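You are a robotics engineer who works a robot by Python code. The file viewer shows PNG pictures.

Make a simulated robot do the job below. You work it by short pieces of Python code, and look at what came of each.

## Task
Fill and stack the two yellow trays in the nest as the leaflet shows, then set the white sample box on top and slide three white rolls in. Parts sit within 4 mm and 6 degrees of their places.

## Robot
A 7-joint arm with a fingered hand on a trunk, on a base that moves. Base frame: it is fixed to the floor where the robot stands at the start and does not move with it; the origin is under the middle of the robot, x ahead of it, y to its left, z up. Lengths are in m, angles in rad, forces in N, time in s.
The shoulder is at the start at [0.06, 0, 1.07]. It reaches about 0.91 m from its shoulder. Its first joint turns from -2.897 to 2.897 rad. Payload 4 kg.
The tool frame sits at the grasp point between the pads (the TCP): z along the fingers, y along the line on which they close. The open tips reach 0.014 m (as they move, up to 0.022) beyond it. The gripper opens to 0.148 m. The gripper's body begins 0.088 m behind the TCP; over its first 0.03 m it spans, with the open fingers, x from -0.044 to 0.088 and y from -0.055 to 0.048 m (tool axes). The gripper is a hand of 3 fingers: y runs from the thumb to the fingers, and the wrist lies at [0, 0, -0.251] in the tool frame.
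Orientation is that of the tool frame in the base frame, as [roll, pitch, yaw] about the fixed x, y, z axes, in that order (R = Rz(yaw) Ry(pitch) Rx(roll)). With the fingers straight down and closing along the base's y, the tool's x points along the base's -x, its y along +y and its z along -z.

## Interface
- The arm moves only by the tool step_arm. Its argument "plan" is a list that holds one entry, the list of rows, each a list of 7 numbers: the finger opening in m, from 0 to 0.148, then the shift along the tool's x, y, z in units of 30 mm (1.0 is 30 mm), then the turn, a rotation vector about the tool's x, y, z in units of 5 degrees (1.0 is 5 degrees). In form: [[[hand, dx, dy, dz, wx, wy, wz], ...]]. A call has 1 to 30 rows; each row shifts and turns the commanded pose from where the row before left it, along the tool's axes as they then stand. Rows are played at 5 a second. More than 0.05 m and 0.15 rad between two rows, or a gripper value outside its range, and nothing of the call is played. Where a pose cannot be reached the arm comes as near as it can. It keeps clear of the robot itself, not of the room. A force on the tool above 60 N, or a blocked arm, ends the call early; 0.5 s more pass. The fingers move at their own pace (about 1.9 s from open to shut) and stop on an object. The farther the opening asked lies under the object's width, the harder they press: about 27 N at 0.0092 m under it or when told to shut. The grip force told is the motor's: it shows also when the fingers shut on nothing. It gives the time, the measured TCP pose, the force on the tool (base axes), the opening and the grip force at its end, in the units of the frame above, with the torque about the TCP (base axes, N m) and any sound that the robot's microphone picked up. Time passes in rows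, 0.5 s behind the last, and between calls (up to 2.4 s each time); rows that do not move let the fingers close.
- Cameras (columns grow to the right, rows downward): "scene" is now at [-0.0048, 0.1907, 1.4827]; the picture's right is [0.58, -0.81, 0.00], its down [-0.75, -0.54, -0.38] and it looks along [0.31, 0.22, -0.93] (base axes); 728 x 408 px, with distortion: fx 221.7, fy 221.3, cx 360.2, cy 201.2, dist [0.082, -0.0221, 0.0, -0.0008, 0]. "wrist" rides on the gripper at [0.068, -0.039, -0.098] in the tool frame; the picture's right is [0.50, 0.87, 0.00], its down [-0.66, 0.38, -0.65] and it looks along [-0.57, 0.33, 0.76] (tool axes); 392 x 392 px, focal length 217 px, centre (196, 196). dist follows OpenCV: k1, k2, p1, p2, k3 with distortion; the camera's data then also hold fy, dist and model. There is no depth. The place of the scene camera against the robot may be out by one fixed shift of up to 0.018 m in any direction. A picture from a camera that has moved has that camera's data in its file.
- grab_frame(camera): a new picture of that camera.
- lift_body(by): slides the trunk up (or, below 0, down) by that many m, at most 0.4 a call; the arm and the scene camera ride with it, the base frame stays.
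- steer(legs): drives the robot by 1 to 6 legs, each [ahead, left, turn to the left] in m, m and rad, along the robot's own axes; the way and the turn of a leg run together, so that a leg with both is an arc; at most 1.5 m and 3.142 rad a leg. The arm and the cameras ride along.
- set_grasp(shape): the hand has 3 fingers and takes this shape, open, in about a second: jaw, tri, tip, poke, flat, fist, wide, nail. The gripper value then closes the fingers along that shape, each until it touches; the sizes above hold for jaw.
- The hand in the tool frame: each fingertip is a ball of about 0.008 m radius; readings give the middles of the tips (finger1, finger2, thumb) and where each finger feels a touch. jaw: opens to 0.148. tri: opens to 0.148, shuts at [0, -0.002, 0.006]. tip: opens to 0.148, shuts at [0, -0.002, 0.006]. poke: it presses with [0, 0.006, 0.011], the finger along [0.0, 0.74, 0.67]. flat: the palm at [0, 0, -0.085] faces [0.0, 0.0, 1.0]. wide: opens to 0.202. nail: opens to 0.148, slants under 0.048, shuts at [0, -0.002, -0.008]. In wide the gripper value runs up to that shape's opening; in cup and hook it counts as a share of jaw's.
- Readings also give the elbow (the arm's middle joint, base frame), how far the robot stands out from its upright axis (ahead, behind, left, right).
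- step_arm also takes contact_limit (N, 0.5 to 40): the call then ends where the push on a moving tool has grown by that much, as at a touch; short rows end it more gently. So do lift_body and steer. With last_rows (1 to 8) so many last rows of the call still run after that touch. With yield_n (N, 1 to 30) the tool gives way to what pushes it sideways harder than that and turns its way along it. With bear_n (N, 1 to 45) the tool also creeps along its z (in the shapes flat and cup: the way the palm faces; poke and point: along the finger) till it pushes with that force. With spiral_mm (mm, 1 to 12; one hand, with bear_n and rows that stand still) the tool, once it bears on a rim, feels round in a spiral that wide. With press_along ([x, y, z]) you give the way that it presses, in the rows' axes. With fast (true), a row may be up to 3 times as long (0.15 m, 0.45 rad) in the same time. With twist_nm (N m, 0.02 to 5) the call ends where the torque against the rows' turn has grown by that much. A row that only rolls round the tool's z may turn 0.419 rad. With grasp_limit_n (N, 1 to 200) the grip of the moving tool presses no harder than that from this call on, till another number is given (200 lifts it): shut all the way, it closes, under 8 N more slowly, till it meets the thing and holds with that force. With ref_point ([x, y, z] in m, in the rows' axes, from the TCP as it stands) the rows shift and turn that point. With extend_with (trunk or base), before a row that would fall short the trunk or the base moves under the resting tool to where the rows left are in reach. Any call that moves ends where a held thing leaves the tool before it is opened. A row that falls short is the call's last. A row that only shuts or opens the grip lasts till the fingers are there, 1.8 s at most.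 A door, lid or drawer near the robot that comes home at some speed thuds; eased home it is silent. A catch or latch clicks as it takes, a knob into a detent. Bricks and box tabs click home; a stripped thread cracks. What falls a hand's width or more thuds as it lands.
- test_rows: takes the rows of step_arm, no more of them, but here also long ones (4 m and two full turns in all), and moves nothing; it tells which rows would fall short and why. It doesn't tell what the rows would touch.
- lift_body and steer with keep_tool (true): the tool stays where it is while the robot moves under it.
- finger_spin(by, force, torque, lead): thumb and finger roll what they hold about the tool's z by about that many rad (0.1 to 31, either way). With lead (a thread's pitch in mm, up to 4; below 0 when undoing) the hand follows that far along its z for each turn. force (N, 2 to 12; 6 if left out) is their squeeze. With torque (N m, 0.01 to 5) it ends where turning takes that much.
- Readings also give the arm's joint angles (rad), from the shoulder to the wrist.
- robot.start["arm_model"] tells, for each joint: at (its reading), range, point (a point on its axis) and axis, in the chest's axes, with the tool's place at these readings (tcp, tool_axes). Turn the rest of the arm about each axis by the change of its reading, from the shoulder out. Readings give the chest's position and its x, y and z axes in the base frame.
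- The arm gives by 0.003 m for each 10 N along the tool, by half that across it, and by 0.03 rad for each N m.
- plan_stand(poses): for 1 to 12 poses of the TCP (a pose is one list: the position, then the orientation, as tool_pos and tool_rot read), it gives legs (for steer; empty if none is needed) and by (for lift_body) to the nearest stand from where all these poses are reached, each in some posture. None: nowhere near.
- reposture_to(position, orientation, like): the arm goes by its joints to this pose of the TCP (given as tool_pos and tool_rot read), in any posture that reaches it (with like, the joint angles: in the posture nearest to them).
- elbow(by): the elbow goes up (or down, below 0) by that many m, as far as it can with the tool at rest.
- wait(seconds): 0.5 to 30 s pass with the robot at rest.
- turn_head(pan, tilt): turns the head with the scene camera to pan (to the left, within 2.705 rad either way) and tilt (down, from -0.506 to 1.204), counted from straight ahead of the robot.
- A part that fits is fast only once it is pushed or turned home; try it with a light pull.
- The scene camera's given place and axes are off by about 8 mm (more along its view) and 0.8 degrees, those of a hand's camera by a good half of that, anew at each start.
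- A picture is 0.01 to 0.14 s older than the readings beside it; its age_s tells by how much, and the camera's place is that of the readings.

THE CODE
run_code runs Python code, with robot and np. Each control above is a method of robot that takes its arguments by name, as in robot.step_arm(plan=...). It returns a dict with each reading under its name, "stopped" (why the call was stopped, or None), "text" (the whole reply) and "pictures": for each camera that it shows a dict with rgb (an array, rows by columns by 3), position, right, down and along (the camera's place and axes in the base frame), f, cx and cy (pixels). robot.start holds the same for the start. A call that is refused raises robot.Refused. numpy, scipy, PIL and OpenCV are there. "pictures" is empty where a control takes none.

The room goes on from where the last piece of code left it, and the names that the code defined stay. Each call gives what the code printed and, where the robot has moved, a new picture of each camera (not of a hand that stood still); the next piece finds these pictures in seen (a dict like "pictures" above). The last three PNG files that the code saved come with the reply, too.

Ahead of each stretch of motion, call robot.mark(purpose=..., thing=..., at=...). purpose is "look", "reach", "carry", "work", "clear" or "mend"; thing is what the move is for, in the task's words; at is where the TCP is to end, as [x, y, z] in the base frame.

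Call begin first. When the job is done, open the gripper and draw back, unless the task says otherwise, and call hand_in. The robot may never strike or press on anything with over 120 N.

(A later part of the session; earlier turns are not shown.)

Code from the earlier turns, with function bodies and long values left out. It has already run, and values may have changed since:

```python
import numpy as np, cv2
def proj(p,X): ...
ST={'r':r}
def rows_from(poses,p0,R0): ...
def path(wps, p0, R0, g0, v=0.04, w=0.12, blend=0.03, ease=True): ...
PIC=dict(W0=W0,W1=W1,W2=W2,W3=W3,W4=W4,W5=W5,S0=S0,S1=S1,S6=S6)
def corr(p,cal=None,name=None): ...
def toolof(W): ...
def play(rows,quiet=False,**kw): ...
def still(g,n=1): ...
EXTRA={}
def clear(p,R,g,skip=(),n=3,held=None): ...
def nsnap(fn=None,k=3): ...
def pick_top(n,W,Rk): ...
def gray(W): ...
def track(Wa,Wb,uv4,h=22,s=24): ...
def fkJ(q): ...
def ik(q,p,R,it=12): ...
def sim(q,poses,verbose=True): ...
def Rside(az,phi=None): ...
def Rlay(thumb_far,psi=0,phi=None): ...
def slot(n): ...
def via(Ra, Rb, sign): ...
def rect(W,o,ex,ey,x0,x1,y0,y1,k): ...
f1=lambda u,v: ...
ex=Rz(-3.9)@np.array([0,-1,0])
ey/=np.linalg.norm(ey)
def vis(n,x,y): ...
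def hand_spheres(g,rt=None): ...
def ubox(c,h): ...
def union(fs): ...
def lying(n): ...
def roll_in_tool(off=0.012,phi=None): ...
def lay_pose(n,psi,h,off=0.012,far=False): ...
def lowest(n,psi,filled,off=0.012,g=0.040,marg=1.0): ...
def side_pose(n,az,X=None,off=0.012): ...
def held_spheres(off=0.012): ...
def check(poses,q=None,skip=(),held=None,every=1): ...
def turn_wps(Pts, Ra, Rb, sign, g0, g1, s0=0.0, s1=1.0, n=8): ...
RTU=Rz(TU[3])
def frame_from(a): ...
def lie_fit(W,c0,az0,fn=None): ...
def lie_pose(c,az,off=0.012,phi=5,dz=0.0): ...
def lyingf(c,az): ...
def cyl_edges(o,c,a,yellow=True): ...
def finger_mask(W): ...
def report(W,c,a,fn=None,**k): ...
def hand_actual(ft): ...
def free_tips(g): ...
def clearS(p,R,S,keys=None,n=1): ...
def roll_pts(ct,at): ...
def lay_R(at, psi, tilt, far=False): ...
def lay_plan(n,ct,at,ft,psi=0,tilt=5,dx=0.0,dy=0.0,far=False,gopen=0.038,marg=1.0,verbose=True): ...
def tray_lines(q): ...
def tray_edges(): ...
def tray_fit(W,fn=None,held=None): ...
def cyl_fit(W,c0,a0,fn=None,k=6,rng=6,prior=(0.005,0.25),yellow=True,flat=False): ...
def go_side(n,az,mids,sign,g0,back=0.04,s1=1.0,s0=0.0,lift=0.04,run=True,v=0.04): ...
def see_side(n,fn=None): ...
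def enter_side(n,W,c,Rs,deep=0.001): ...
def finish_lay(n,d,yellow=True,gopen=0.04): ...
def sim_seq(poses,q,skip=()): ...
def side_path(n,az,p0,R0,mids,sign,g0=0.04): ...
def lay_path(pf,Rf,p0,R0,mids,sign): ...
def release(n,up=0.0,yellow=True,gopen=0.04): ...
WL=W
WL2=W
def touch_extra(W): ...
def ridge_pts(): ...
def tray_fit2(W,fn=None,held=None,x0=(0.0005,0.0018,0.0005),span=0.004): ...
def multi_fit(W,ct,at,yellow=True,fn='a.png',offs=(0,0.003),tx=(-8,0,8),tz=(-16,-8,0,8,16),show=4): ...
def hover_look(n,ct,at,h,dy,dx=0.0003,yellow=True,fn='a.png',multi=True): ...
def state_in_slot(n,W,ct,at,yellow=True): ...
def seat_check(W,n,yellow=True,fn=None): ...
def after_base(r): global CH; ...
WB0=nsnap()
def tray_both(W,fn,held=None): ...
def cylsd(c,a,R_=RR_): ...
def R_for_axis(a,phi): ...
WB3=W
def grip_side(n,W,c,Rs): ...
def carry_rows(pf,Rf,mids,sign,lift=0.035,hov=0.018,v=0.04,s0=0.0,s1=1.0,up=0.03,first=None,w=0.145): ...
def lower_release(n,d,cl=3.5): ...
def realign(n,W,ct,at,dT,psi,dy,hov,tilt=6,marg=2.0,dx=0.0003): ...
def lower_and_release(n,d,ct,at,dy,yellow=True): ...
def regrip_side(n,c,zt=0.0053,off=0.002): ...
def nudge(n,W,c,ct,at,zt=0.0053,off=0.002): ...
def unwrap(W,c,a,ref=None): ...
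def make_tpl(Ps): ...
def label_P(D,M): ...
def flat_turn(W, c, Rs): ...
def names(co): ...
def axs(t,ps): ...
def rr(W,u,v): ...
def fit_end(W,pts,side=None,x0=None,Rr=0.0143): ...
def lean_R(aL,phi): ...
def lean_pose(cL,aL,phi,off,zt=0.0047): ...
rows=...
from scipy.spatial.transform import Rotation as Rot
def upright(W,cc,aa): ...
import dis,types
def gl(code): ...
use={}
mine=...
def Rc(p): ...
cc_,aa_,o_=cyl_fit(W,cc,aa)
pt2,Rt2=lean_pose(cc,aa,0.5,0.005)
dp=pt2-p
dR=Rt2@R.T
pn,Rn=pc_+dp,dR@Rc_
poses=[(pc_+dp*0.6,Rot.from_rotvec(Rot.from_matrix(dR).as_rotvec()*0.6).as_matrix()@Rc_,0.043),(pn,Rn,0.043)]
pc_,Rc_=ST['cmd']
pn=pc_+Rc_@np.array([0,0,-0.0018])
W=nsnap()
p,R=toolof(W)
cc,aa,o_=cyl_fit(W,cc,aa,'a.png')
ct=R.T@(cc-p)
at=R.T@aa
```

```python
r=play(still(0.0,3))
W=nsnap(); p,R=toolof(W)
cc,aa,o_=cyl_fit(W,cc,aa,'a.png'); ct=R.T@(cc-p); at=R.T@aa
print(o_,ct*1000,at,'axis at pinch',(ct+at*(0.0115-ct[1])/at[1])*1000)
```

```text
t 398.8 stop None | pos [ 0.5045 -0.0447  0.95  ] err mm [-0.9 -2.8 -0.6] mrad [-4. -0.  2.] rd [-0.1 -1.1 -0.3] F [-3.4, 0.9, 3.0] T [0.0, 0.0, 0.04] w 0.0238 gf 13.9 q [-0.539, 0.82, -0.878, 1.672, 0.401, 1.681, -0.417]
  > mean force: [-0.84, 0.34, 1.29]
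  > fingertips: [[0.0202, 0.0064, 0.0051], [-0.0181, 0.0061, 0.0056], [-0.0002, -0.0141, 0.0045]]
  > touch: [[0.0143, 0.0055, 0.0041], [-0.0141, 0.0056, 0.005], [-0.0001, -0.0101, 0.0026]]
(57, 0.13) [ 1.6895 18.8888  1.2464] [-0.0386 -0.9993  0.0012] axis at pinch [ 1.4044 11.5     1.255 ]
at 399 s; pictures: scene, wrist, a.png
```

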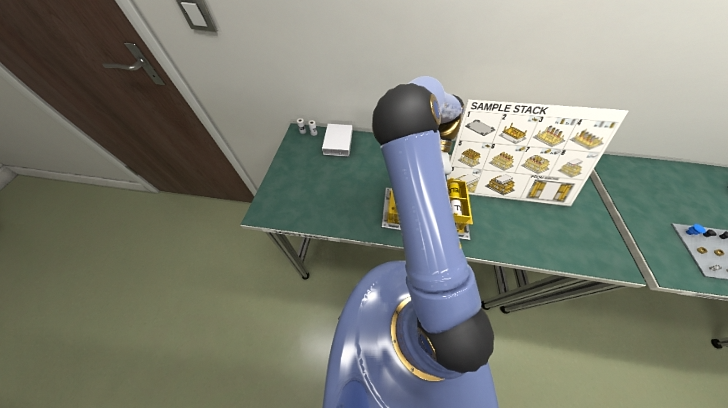

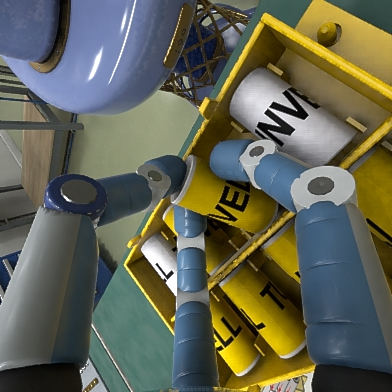

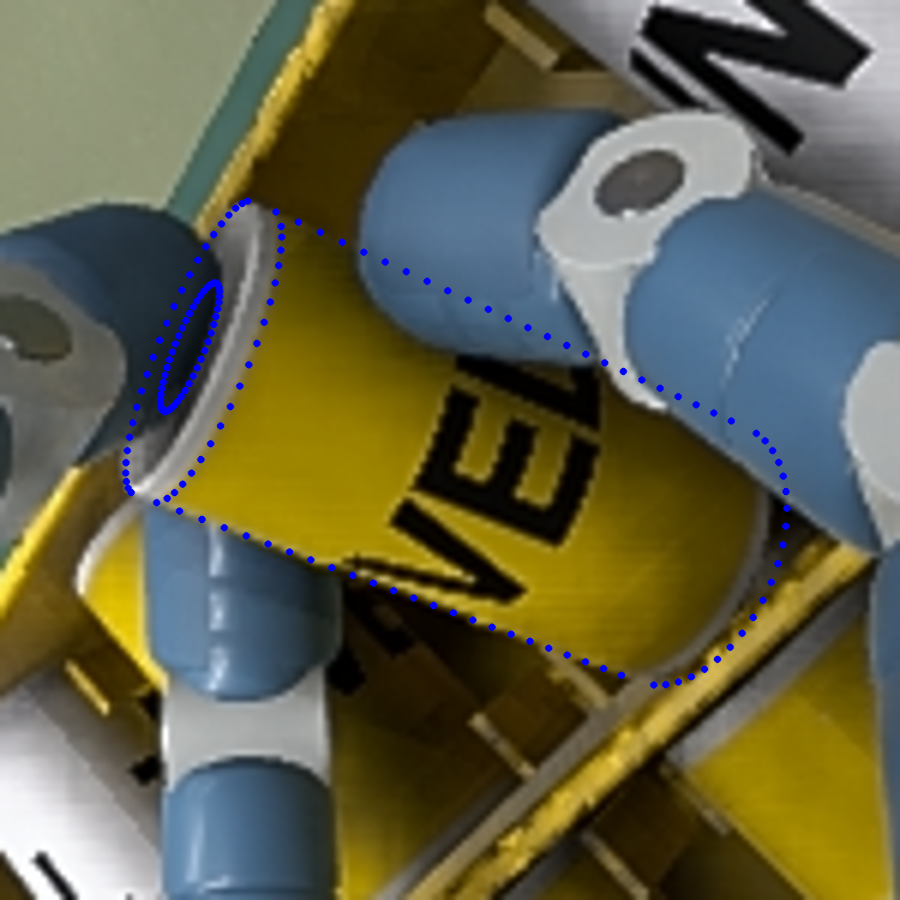

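```python
EXTRA.pop('lean',None)
ctp=np.array([0.0005,0.021,0.0050]); atp=np.array([-0.02,-np.cos(np.radians(4)),-np.sin(np.radians(4))]); atp/=np.linalg.norm(atp)
Rf=lean_R(-RTU[:,0],5.0)
shf=np.array([0.001,0.0018,0.0006])
pf=slot('F1')+shf+RTU@np.array([0.0008,0,0.041])-Rf@ctp
pc_,Rc_=ST['cmd']
from scipy.spatial.transform import Slerp
sl=Slerp([0,1],Rot.from_matrix([Rc_,Rf]))
wps=[(pc_+np.array([0,0.0005,0.012]),sl(0.04).as_matrix(),0.0),(pc_+(pf-pc_)*0.5+np.array([0,0,0.011]),sl(0.5).as_matrix(),0.0),(pf,Rf,0.0)]
poses=path(wps,pc_,Rc_,0.0,0.04,0.14,0.01)
for P in poses: print(P[0].round(4),round(P[2],4),clear(P[0],P[1],0.026,n=2,held=(ctp,atp)))
rows=rows_from(poses,pc_,Rc_)
print(robot.test_rows(plan=[rows])['text'][:200]); check(poses)
```

```text
Traceback (most recent call last):
  File "code192", line 11, in <module>
    for P in poses: print(P[0].round(4),round(P[2],4),clear(P[0],P[1],0.026,n=2,held=(ctp,atp)))
                                                      ~~~~~^^^^^^^^^^^^^^^^^^^^^^^^^^^^^^^^^^^^
  File "code24", line 42, in clear
    if held is not None: S=np.vstack([S,held])
                           ~~~~~~~~~^^^^^^^^^^
ValueError: all the input array dimensions except for the concatenation axis must match exactly, but along dimension 1, the array at index 0 has size 4 and the array at index 1 has size 3
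at 399 s; pictures: none, as the robot has not moved
```

```python
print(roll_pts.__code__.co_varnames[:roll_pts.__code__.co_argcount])
HP=roll_pts(ctp,atp); print(HP.shape)
for P in poses:
    X=P[0]+HP[:,:3]@P[1].T
    d={k:round(float((EXTRA[k](X)-(HP[:,3] if HP.shape[1]>3 else 0)).min()*1000),1) for k in ('uwalls','udiv','ufloor','utabs')}
    print(P[0].round(4),clear(P[0],P[1],0.026,n=2),d)
rows=rows_from(poses,pc_,Rc_)
print(robot.test_rows(plan=[rows])['text'][:200]); check(poses)
```

```text
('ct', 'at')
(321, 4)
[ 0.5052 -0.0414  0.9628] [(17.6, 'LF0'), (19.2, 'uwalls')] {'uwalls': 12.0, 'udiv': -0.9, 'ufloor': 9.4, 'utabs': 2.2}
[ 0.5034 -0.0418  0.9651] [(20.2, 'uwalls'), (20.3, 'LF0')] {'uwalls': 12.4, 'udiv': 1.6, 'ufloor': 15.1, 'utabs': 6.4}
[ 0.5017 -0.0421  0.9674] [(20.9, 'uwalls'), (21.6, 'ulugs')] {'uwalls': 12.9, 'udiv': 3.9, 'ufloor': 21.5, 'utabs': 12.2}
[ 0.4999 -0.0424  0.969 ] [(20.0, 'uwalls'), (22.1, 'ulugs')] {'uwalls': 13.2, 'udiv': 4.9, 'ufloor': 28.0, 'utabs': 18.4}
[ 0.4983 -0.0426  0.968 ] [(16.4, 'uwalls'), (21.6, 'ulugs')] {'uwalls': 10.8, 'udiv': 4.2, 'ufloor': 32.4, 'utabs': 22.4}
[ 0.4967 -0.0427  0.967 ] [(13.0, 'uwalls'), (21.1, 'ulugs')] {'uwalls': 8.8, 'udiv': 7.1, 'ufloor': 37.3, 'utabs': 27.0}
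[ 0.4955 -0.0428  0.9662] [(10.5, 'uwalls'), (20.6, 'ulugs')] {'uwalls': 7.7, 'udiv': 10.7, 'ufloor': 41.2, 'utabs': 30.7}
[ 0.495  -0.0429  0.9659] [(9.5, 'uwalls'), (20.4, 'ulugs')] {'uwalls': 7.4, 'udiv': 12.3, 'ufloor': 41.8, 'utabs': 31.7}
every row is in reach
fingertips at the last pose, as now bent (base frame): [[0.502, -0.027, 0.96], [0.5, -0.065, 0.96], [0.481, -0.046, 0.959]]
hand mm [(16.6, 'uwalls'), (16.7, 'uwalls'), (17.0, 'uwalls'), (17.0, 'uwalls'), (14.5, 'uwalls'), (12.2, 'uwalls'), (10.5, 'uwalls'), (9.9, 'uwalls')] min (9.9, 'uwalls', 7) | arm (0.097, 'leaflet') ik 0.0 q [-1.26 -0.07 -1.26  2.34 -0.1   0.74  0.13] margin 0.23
at 399 s; pictures: scene, wrist
```

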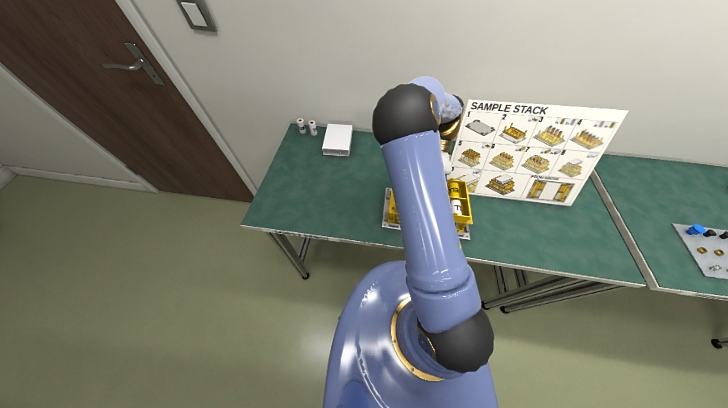

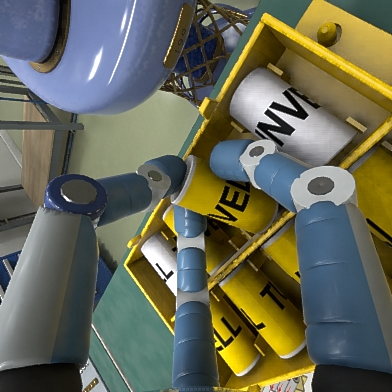

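```python
wps=[(pc_+np.array([-0.005,0.0005,0.011]),sl(0.04).as_matrix(),0.0),(pc_+(pf-pc_)*0.5+np.array([-0.003,0,0.010]),sl(0.5).as_matrix(),0.0),(pf,Rf,0.0)]
poses=path(wps,pc_,Rc_,0.0,0.04,0.14,0.01)
for P in poses:
    X=P[0]+HP[:,:3]@P[1].T
    print({k:round(float((EXTRA[k](X)-HP[:,3]).min()*1000),1) for k in ('uwalls','udiv')},end=' ')
rows=rows_from(poses,pc_,Rc_)
robot.mark(purpose='mend',thing='yellow roll in the upper tray',at=[float(v) for v in pf])
r=play(rows)
W=nsnap(); res=state_in_slot('F1',W,ctp,atp)
```

```text
{'uwalls': 7.9, 'udiv': 2.3} {'uwalls': 9.1, 'udiv': 4.2} {'uwalls': 10.3, 'udiv': 6.5} {'uwalls': 11.2, 'udiv': 7.2} {'uwalls': 9.7, 'udiv': 5.8} {'uwalls': 8.1, 'udiv': 7.1} {'uwalls': 7.4, 'udiv': 10.7} {'uwalls': 7.4, 'udiv': 12.3} t 400.9 stop None | pos [ 0.4948 -0.044   0.9642] err mm [-0.2 -1.1 -1.7] mrad [-3.  3.  0.] rd [-0.3 -1.5 -0.7] F [0.1, 0.0, -0.3] T [-0.02, 0.01, -0.01] w 0.0231 gf 14.0 q [-1.379, -0.087, -1.377, 2.339, -0.138, 0.738, 0.154]
  > fingertips: [[0.019, 0.0072, 0.0047], [-0.0185, 0.0052, 0.005], [0.0005, -0.009, 0.0009]]
  > touch: [[0.0147, 0.0076, 0.0053], [-0.0139, 0.0055, 0.0055], [-0.0009, -0.0061, 0.003]]
(51, 0.26) [-0.3 23.7  7.3] [-0.003 -0.976 -0.216]
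roll [ 0.5189 -0.0459  0.9589] [-0.9891  0.0624  0.1333] (51, 0.29) | tool c [-0.4 23.7  7.3] a [ 0.001 -0.976 -0.216] axis at pinch [ 0.7 11.5  4.8] off 11.6
tray (ridges) shift mm [1.1 2.  0.1] n 141 score 0.55
roll in slot frame mm [ 3.5 -2.2 37.7] axis [-0.991  0.001  0.133]
[(4.5, 'udiv'), (7.7, 'uwalls'), (7.9, 'LB1')] [(12.3, 'uwalls'), (18.9, 'ulugs'), (23.9, 'LF2')]
at 401 s; pictures: scene, wrist, a.png
```

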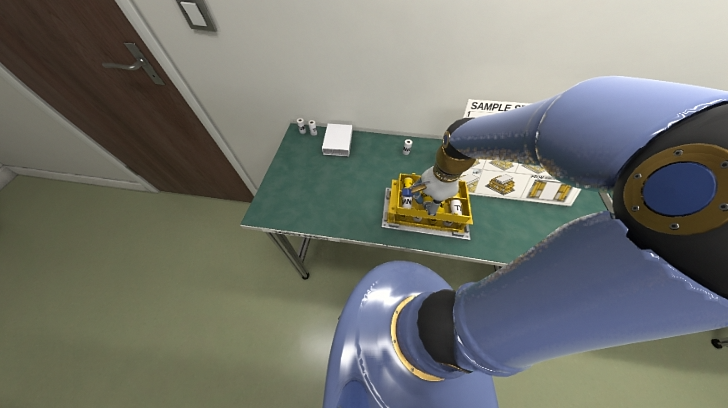

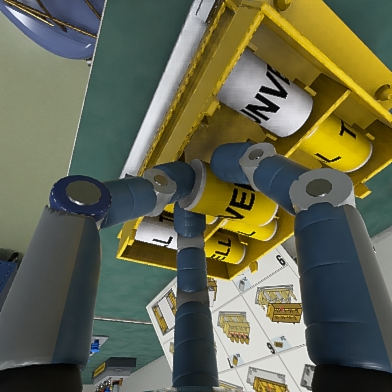

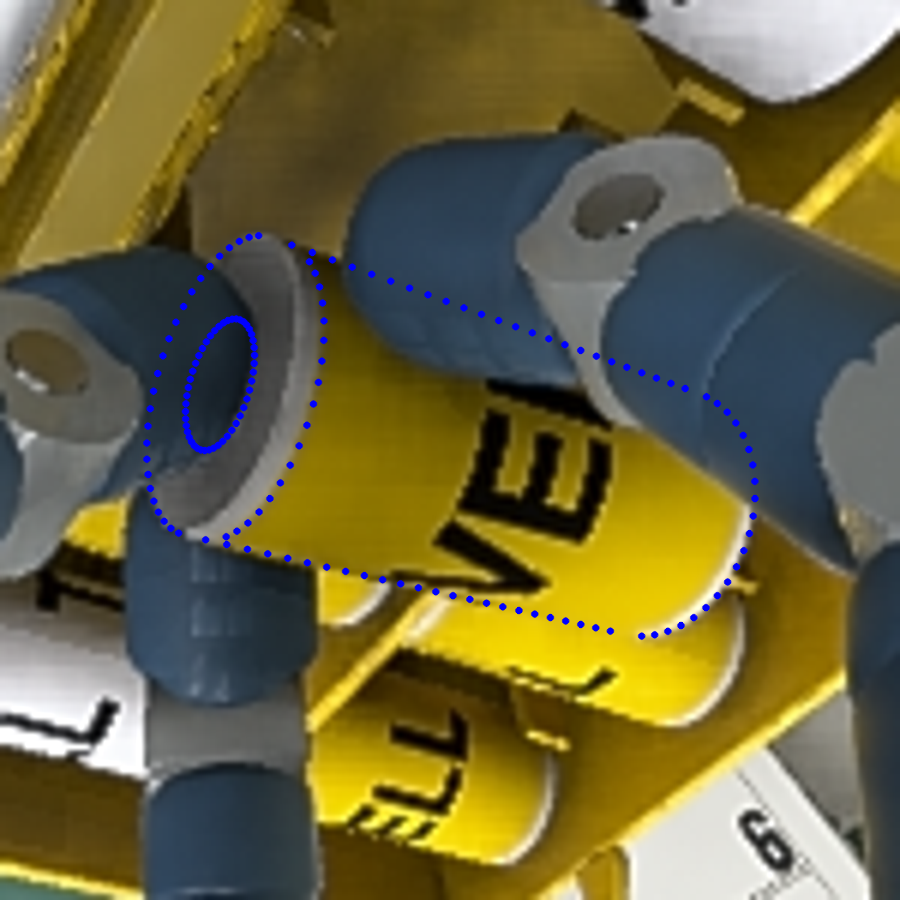

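```python
o_=multi_fit(W,np.array([-0.0004,0.0237,0.0073]),np.array([0,-0.976,-0.216]))
print(o_)
ft=np.array(ST['r']['fingertips'])
SA=hand_actual(ft)
ct4=np.array([0.0,0.0230,0.0075]); at4=np.array([0,-np.cos(np.radians(14)),-np.sin(np.radians(14))])
for lean in (8,12,14,16,18):
    Rf=lean_R(-RTU[:,0],lean)
    for h in (0.030,0.028,0.026,0.024):
        pf=slot('F1')+RTU@np.array([0.0005,0,h])-Rf@ct4
        aw=RTU.T@(Rf@at4); rim=np.array([0.0005,0,h])+aw*0.0285+0.0143*np.array([-aw[2],0,aw[0]])
        print(lean,h,'tilt',round(np.degrees(np.arcsin(aw[2])),1),'rim',(rim*1000).round(1),clearS(pf,Rf,SA,None,2))
    print(ik(np.array(ST['r']['joint angles']),pf,Rf,40)[:2])
```

```text
(49, 0.13) [-0.9 25.5  7.9] [ 0.055 -0.962 -0.267]
(53, 0.25) [-0.6 23.6  7.3] [ 0.009 -0.976 -0.218]
(51, 0.25) [-0.2 23.7  7.3] [-0.005 -0.977 -0.214]
(52, 0.27) [-0.1 23.7  7.3] [-0.011 -0.976 -0.218]
roll [ 0.5208 -0.0465  0.9585] [-0.9759  0.1147  0.1856] (50, 0.14) | tool c [-0.9 25.5  7.9] a [ 0.054 -0.962 -0.268] axis at pinch [ 0.9 11.5  4.2] off 13.7
(array([ 0.5208, -0.0465,  0.9585]), array([-0.9759,  0.1147,  0.1856]), array([-0.0009,  0.0255,  0.0079]), array([ 0.0539, -0.962 , -0.2676]))
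8 0.03 tilt 6.0 rim [-29.3   0.   18.8] [(3.0, 'uwalls'), (13.9, 'ulugs')]
8 0.028 tilt 6.0 rim [-29.3   0.   16.8] [(1.0, 'uwalls'), (13.5, 'ulugs')]
8 0.026 tilt 6.0 rim [-29.3   0.   14.8] [(-1.0, 'uwalls'), (13.2, 'ulugs')]
8 0.024 tilt 6.0 rim [-29.3   0.   12.8] [(-3.0, 'uwalls'), (13.0, 'ulugs')]
(array([-1.3121, -0.11  , -1.3054,  2.4167, -0.1977,  0.6228,  0.2159]), np.float64(5.631858224344467e-06))
12 0.03 tilt 2.0 rim [-28.5  -0.   16.7] [(0.8, 'uwalls'), (13.5, 'ulugs')]
12 0.028 tilt 2.0 rim [-28.5  -0.   14.7] [(-1.2, 'uwalls'), (13.1, 'ulugs')]
12 0.026 tilt 2.0 rim [-28.5  -0.   12.7] [(-3.2, 'uwalls'), (12.7, 'ulugs')]
12 0.024 tilt 2.0 rim [-28.5  -0.   10.7] [(-5.2, 'uwalls'), (12.4, 'ulugs')]
(array([-1.2089, -0.1807, -1.1746,  2.4765, -0.3566,  0.552 ,  0.372 ]), np.float64(8.399720243952907e-06))
14 0.03 tilt 0.0 rim [-28.    0.   15.7] [(-0.3, 'uwalls'), (13.3, 'ulugs')]
14 0.028 tilt 0.0 rim [-28.    0.   13.7] [(-2.3, 'uwalls'), (12.8, 'ulugs')]
14 0.026 tilt 0.0 rim [-28.    0.   11.7] [(-4.3, 'uwalls'), (12.5, 'ulugs')]
14 0.024 tilt 0.0 rim [-28.    0.    9.7] [(-6.3, 'uwalls'), (12.1, 'ulugs')]
(array([-1.1668, -0.2045, -1.1244,  2.5063, -0.4273,  0.5158,  0.4411]), np.float64(9.75641753330903e-06))
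16 0.03 tilt -2.0 rim [-27.5   0.   14.7] [(-1.4, 'uwalls'), (13.1, 'ulugs')]
16 0.028 tilt -2.0 rim [-27.5   0.   12.7] [(-3.4, 'uwalls'), (12.6, 'ulugs')]
16 0.026 tilt -2.0 rim [-27.5   0.   10.7] [(-5.4, 'uwalls'), (12.2, 'ulugs')]
16 0.024 tilt -2.0 rim [-27.5   0.    8.7] [(-7.4, 'uwalls'), (11.8, 'ulugs')]
(array([-1.1256, -0.2228, -1.0781,  2.536 , -0.4966,  0.4785,  0.5089]), np.float64(1.117420171143998e-05))
18 0.03 tilt -4.0 rim [-26.9   0.   13.7] [(-2.5, 'uwalls'), (12.8, 'ulugs')]
18 0.028 tilt -4.0 rim [-26.9   0.   11.7] [(-4.5, 'uwalls'), (12.3, 'ulugs')]
18 0.026 tilt -4.0 rim [-26.9   0.    9.7] [(-6.5, 'uwalls'), (11.9, 'ulugs')]
18 0.024 tilt -4.0 rim [-26.9   0.    7.7] [(-7.8, 'uwalls'), (11.5, 'ulugs')]
(array([-1.0831, -0.2359, -1.0329,  2.5656, -0.5662,  0.4397,  0.5769]), np.float64(1.7907144997829644e-05))
at 401 s; pictures: a.png
```

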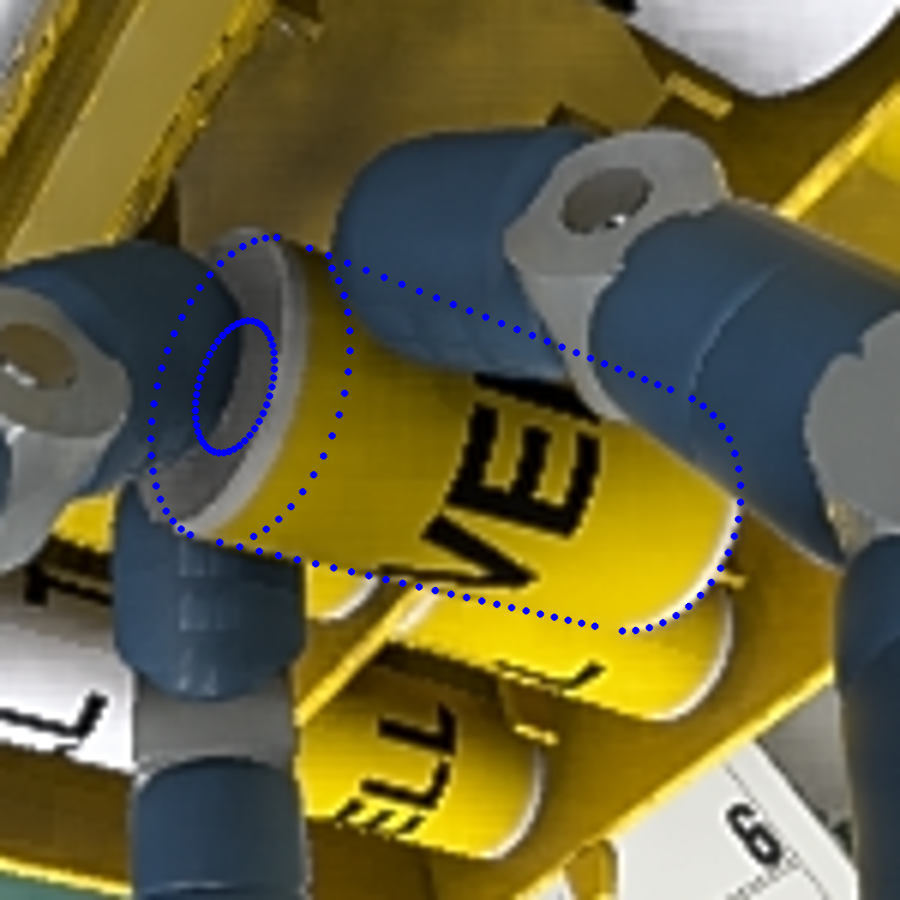

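```python
p,R=toolof(W)
shf=np.array([0.0011,0.0020,0.0001])
Rf=lean_R(-RTU[:,0],14)
pf=slot('F1')+shf+RTU@np.array([0.0003,0,0.037])-Rf@ct4
pc_,Rc_=ST['cmd']
pn=pc_+(pf-p); Rn=Rf@R.T@Rc_
poses=path([(pn,Rn,0.0)],pc_,Rc_,0.0,0.04,0.1)
rows=rows_from(poses,pc_,Rc_); print(len(rows),(pf-p)*1000)
t_=robot.test_rows(plan=[rows])['text']; print(t_[:100])
if 'every row' in t_:
    robot.mark(purpose='carry',thing='yellow roll in the upper tray',at=[float(v) for v in pf])
    r=play(rows)
    W=nsnap(); res=state_in_slot('F1',W,ct4,at4)
```

```text
4 [-2.96    2.0142 -4.2699]
every row is in reach
fingertips at the last pose, as now bent (base frame): [[0.501, -0.027, 0.957]
t 402.2 stop None | pos [ 0.4939 -0.0429  0.9614] err mm [ 1.8 -2.  -0.2] mrad [2. 6. 1.] rd [-2.5 -2.8 -1.8] F [0.7, -0.2, 0.1] T [-0.03, 0.01, 0.02] w 0.0224 gf 14.2 q [-1.112, -0.239, -1.052, 2.48, -0.429, 0.578, 0.443]
  > fingertips: [[0.0176, 0.0068, 0.0054], [-0.0181, 0.0059, 0.0054], [0.001, -0.0089, 0.0013]]
  > touch: [[0.0146, 0.007, 0.005], [-0.0136, 0.0058, 0.0052], [-0.001, -0.0049, 0.0029]]
(55, 0.17) [-0.9 24.2  7. ] [ 0.011 -0.983 -0.181]
roll [ 0.5187 -0.0462  0.9602] [-0.9929  0.1029 -0.0597] (55, 0.32) | tool c [-1.8 24.   7.1] a [ 0.042 -0.983 -0.18 ] axis at pinch [-0.3 11.5  5. ] off 11.8
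tray (ridges) shift mm [2.6 1.7 1.2] n 145 score 0.55
roll in slot frame mm [ 1.7 -2.4 37.9] axis [-0.997  0.042 -0.06 ]
[(5.4, 'uwalls'), (9.8, 'udiv'), (11.7, 'LB1')] [(6.7, 'uwalls'), (16.4, 'ulugs'), (22.3, 'LF2')]
at 402 s; pictures: scene, wrist, a.png
```

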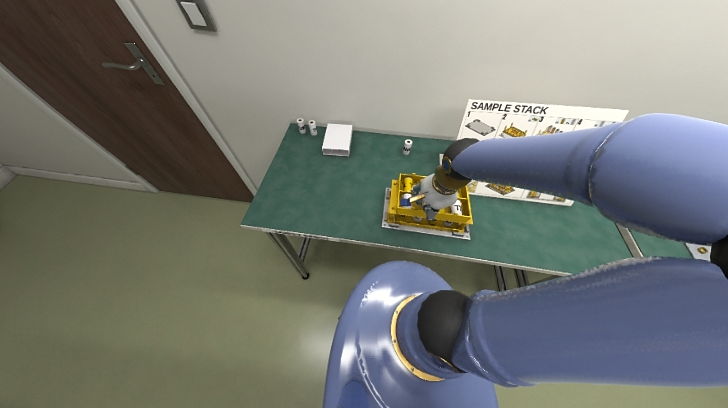

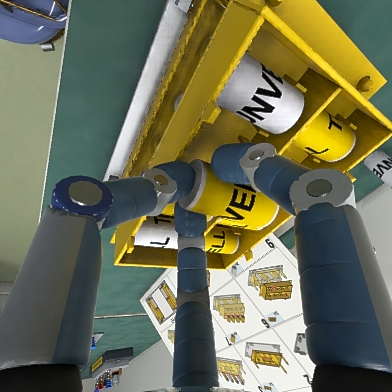

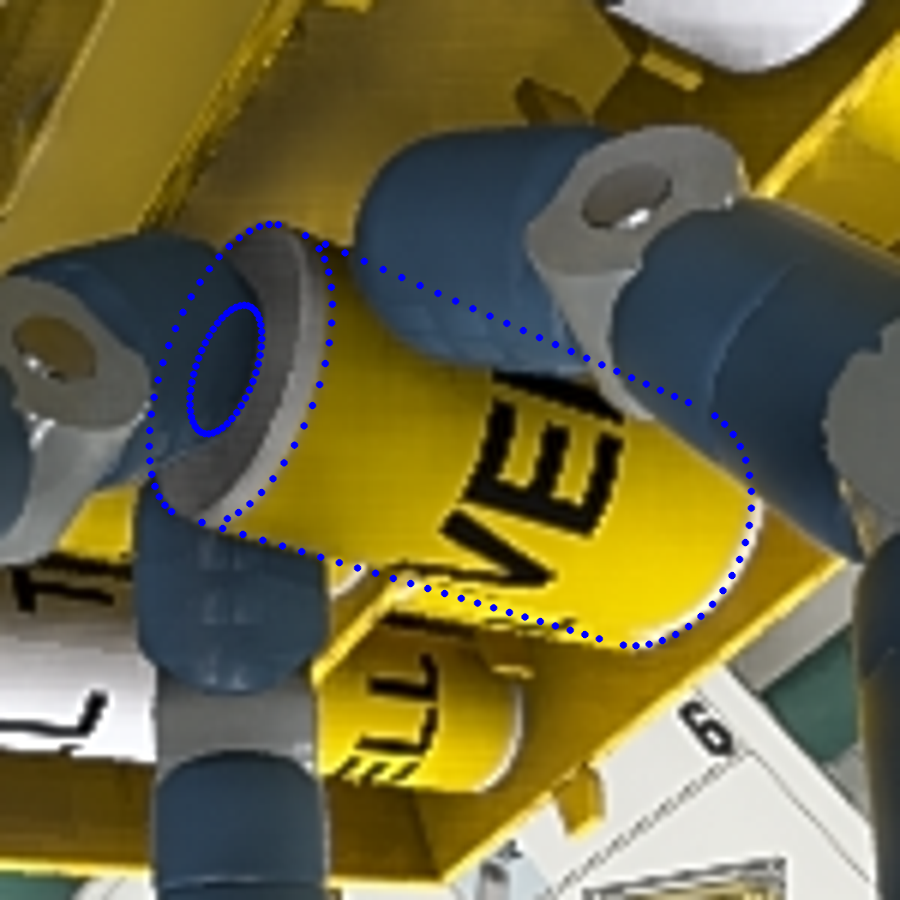

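```python
pc_,Rc_=ST['cmd']
d_=RTU@np.array([-0.0014,0.0015,-0.0075])
poses=[(pc_+d_*np.array([0.8,0.8,0.3]),Rc_,0.0),(pc_+d_*np.array([1,1,0.7]),Rc_,0.0),(pc_+d_,Rc_,0.0)]
r=play(rows_from(poses,pc_,Rc_),False,contact_limit=3.5)
W=nsnap(); res=state_in_slot('F1',W,np.array([-0.0009,0.024,0.007]),np.array([0.011,-0.983,-0.181]))
```

```text
t 403.3 stop None | pos [ 0.4915 -0.0416  0.9538] err mm [ 0.7 -2.3 -0.3] mrad [-0.  7.  1.] rd [-0.4 -2.3 -1. ] F [-0.4, -0.1, 1.2] T [0.0, 0.04, 0.0] w 0.0229 gf 14.4 q [-1.126, -0.218, -1.07, 2.492, -0.415, 0.548, 0.431]
  > fingertips: [[0.0176, 0.0068, 0.0054], [-0.0181, 0.0059, 0.0054], [0.001, -0.0089, 0.0013]]
  > touch: [[0.0155, 0.007, 0.0048], [-0.0138, 0.0062, 0.0053], [-0.0021, -0.0064, 0.0044]]
(51, 0.12) [-0.6 23.9  6.7] [ 0.016 -0.98  -0.2  ]
roll [ 0.5162 -0.0436  0.953 ] [-0.9964  0.0761 -0.0384] (52, 0.14) | tool c [-0.6 23.9  6.7] a [ 0.016 -0.98  -0.2  ] axis at pinch [ 0.6 11.5  4.3] off 11.7
tray (ridges) shift mm [1.2 1.9 0.1] n 125 score 0.57
roll in slot frame mm [ 0.4 -0.  31.7] axis [-0.999  0.015 -0.038]
[(3.5, 'udiv'), (3.5, 'uwalls'), (7.5, 'LB1')] [(0.2, 'uwalls'), (13.0, 'ulugs'), (18.2, 'LF2')]
at 403 s; pictures: scene, wrist, a.png
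```

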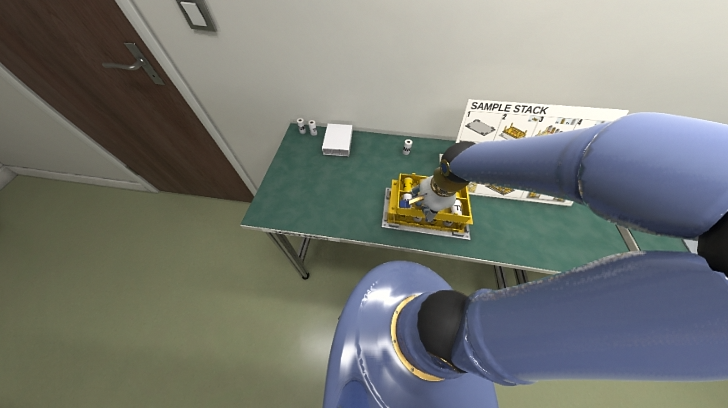

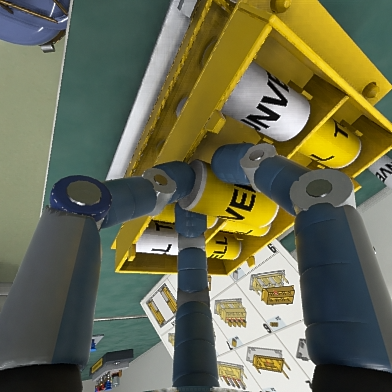

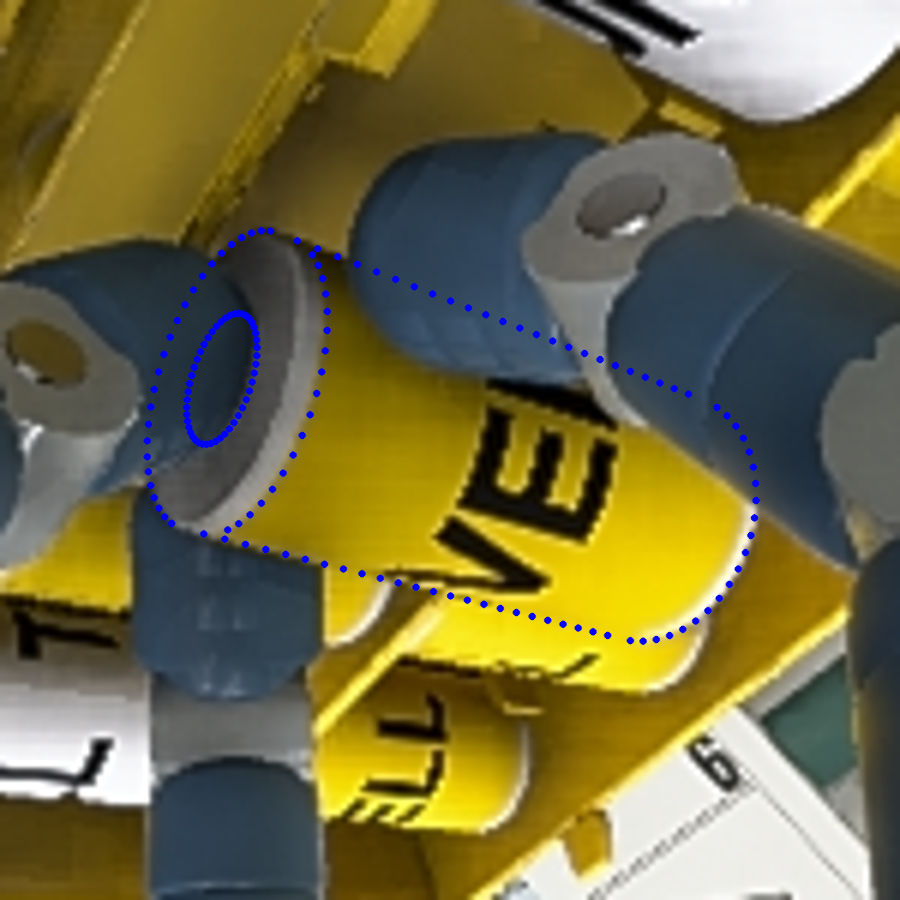

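```python
release('F1',0.0,True)
```

```text
t 405.0 stop None | pos [ 0.492  -0.0413  0.9542] err mm [ 1.3 -2.   0.1] mrad [0. 7. 1.] rd [-1.1 -2.1 -1.1] F [0.0, 0.1, -0.3] T [0.01, 0.06, 0.04] w 0.04 gf 0.0 q [-1.126, -0.216, -1.072, 2.494, -0.414, 0.545, 0.431]
  > mean force: [0.27, -0.16, 0.45]
  > fingertips: [[0.0245, 0.014, 0.006], [-0.0248, 0.0137, 0.006], [-0.0002, -0.0276, 0.0065]]
tray (ridges) shift mm [1.1 1.8 1.7] n 178 score 0.56
F1 off mm [ 2.   0.2 -0. ] axis [-1.    -0.014  0.001] (70, 0.35)
at 405 s; pictures: scene, wrist, a.png
```

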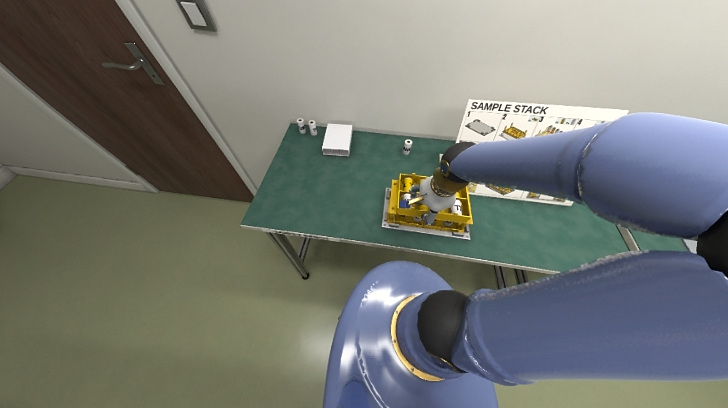

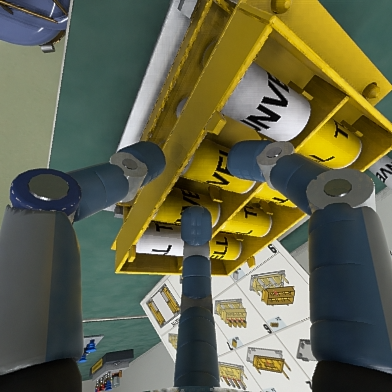

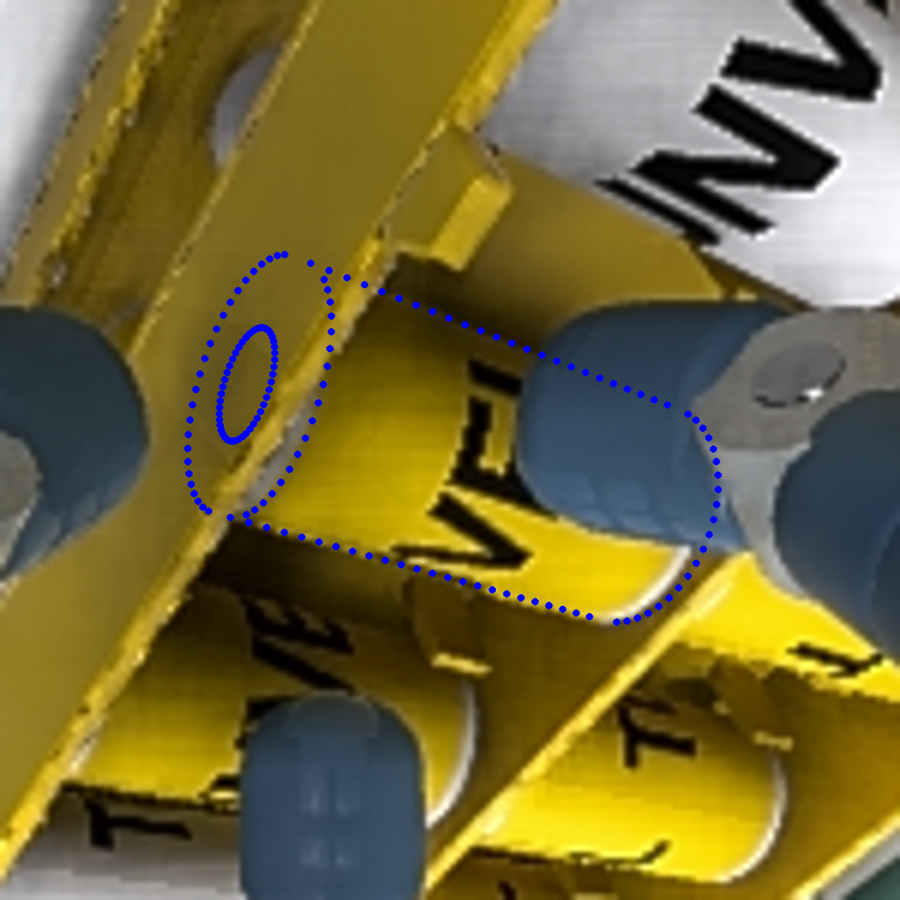

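```python
from PIL import Image
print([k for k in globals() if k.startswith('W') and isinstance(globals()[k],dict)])
print(list(PIC.keys()))
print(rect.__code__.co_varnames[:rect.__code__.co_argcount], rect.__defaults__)
ims=[WL['rgb'],WL2['rgb'],WB3['rgb'],WB0['rgb']]
im=np.vstack([np.hstack(ims[:2]),np.hstack(ims[2:])])
Image.fromarray(im.astype(np.uint8)).resize((1568,1568),Image.LANCZOS).save('a.png')
```

```text
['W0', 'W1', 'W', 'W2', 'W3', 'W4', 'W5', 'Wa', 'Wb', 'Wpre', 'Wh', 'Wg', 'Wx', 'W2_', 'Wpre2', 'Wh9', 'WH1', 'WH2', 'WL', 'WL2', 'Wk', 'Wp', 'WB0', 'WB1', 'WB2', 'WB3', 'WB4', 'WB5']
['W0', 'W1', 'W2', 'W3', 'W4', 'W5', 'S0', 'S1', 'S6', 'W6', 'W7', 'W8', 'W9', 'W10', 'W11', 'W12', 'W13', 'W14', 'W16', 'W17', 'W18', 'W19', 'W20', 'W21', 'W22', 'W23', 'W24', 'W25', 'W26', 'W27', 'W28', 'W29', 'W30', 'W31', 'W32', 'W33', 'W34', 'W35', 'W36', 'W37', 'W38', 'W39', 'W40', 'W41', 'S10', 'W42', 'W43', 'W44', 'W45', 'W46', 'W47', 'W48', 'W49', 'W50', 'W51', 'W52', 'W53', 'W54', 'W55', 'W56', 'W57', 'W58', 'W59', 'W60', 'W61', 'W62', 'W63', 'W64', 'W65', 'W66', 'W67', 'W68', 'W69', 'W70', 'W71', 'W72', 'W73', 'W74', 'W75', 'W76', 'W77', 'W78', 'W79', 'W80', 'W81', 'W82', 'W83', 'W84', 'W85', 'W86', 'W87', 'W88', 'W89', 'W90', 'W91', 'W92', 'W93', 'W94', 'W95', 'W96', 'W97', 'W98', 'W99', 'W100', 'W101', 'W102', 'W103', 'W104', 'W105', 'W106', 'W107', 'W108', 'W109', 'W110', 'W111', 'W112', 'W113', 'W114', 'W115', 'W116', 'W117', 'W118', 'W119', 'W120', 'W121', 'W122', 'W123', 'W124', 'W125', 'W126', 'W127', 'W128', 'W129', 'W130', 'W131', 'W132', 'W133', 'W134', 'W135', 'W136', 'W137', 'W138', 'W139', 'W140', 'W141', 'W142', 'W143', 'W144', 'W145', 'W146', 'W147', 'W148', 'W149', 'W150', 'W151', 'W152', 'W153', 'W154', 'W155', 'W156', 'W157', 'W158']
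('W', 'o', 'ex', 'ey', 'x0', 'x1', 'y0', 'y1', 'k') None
at 405 s; pictures: a.png
```

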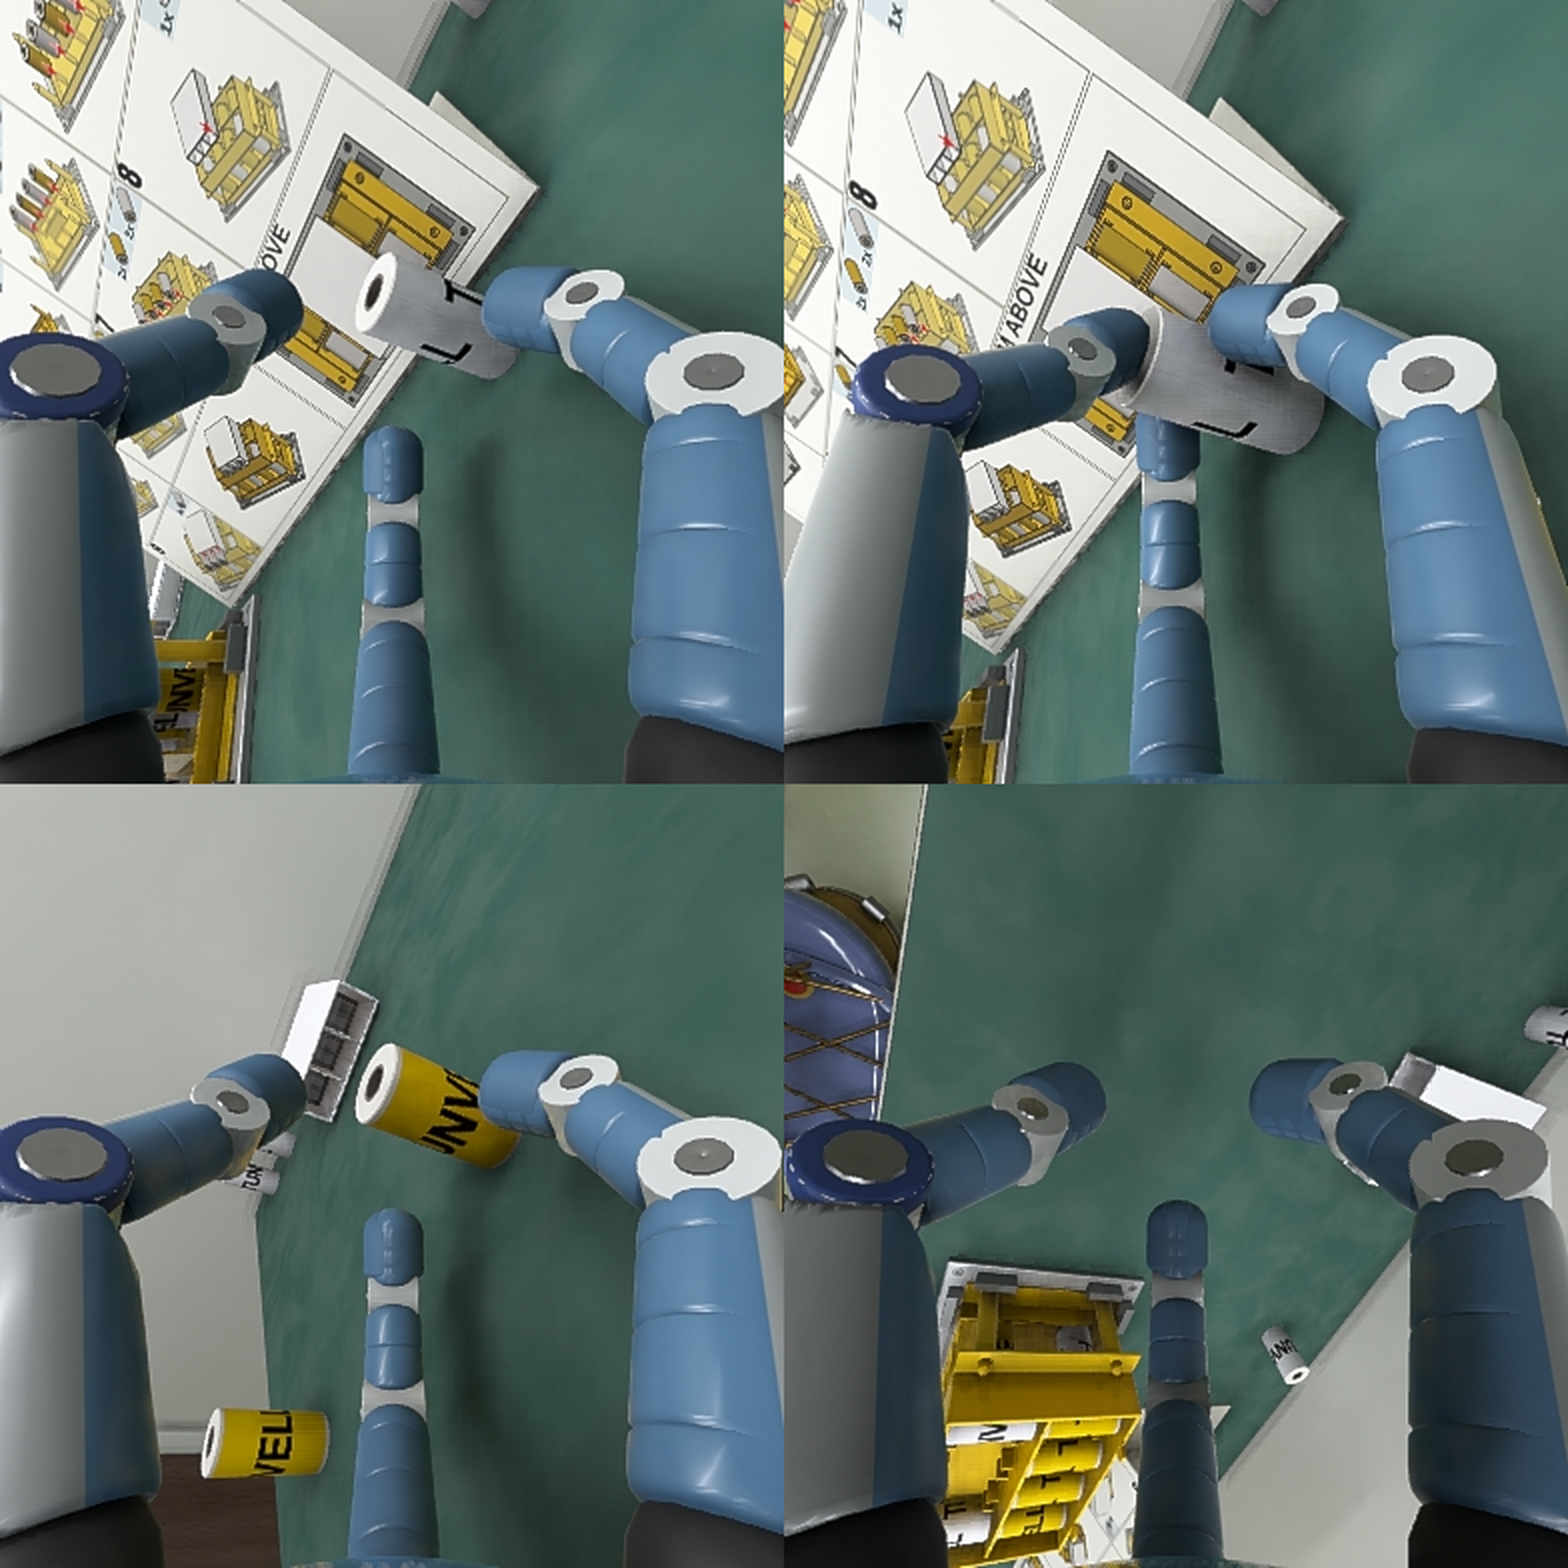

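```python
print(ex,ey)
f_=EXTRA['leaflet']; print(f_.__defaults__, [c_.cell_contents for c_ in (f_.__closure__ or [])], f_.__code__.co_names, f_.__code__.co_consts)
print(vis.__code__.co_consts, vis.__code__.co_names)
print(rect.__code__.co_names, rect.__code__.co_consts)
```

```text
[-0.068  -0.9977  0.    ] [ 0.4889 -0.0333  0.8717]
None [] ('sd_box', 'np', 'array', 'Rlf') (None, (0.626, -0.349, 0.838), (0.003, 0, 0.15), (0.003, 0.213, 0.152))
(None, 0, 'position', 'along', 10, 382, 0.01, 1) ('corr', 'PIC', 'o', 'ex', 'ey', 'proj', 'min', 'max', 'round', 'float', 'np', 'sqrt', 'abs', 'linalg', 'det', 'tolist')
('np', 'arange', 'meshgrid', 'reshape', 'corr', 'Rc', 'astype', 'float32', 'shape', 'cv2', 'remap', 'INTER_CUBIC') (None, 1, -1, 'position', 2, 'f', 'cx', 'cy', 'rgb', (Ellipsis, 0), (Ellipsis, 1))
at 405 s; pictures: none, as the robot has not moved
```

```python
oL=np.array([0.626,-0.349,0.838])
def leaf(Wp_,x0,x1,y0,y1,k):
    return rect(Wp_,oL,ex,ey,x0,x1,y0,y1,k)
# score pictures for the step 9 and top-view panels
def score(Wp_,xc,yc):
    q_=corr(Wp_); X=oL+np.array([[xc,yc],[xc+0.01,yc],[xc,yc+0.01]])@np.stack([ex,ey])
    d=(X-q_['position'])@np.array(q_['along'])
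    if d.min()<0.02: return 0,None
    uv=np.array([proj(q_,x_) for x_ in X]).reshape(3,2)
    if uv.min()<30 or uv.max()>362: return 0,None
    rgb=Wp_['rgb'][int(uv[0,1])-12:int(uv[0,1])+12,int(uv[0,0])-12:int(uv[0,0])+12].astype(float)
    blue=((rgb[...,2]-rgb[...,0])>15).mean()
    return np.sqrt(abs(np.linalg.det(uv[1:]-uv[0])))*(1-blue)**2,uv[0]
im=leaf(WL2,-0.22,0.22,0.0,0.2,3500); print(np.shape(im))
Image.fromarray(np.asarray(im).astype(np.uint8)).save('a.png')
```

```text
(700, 1540, 3)
at 405 s; pictures: a.png
```

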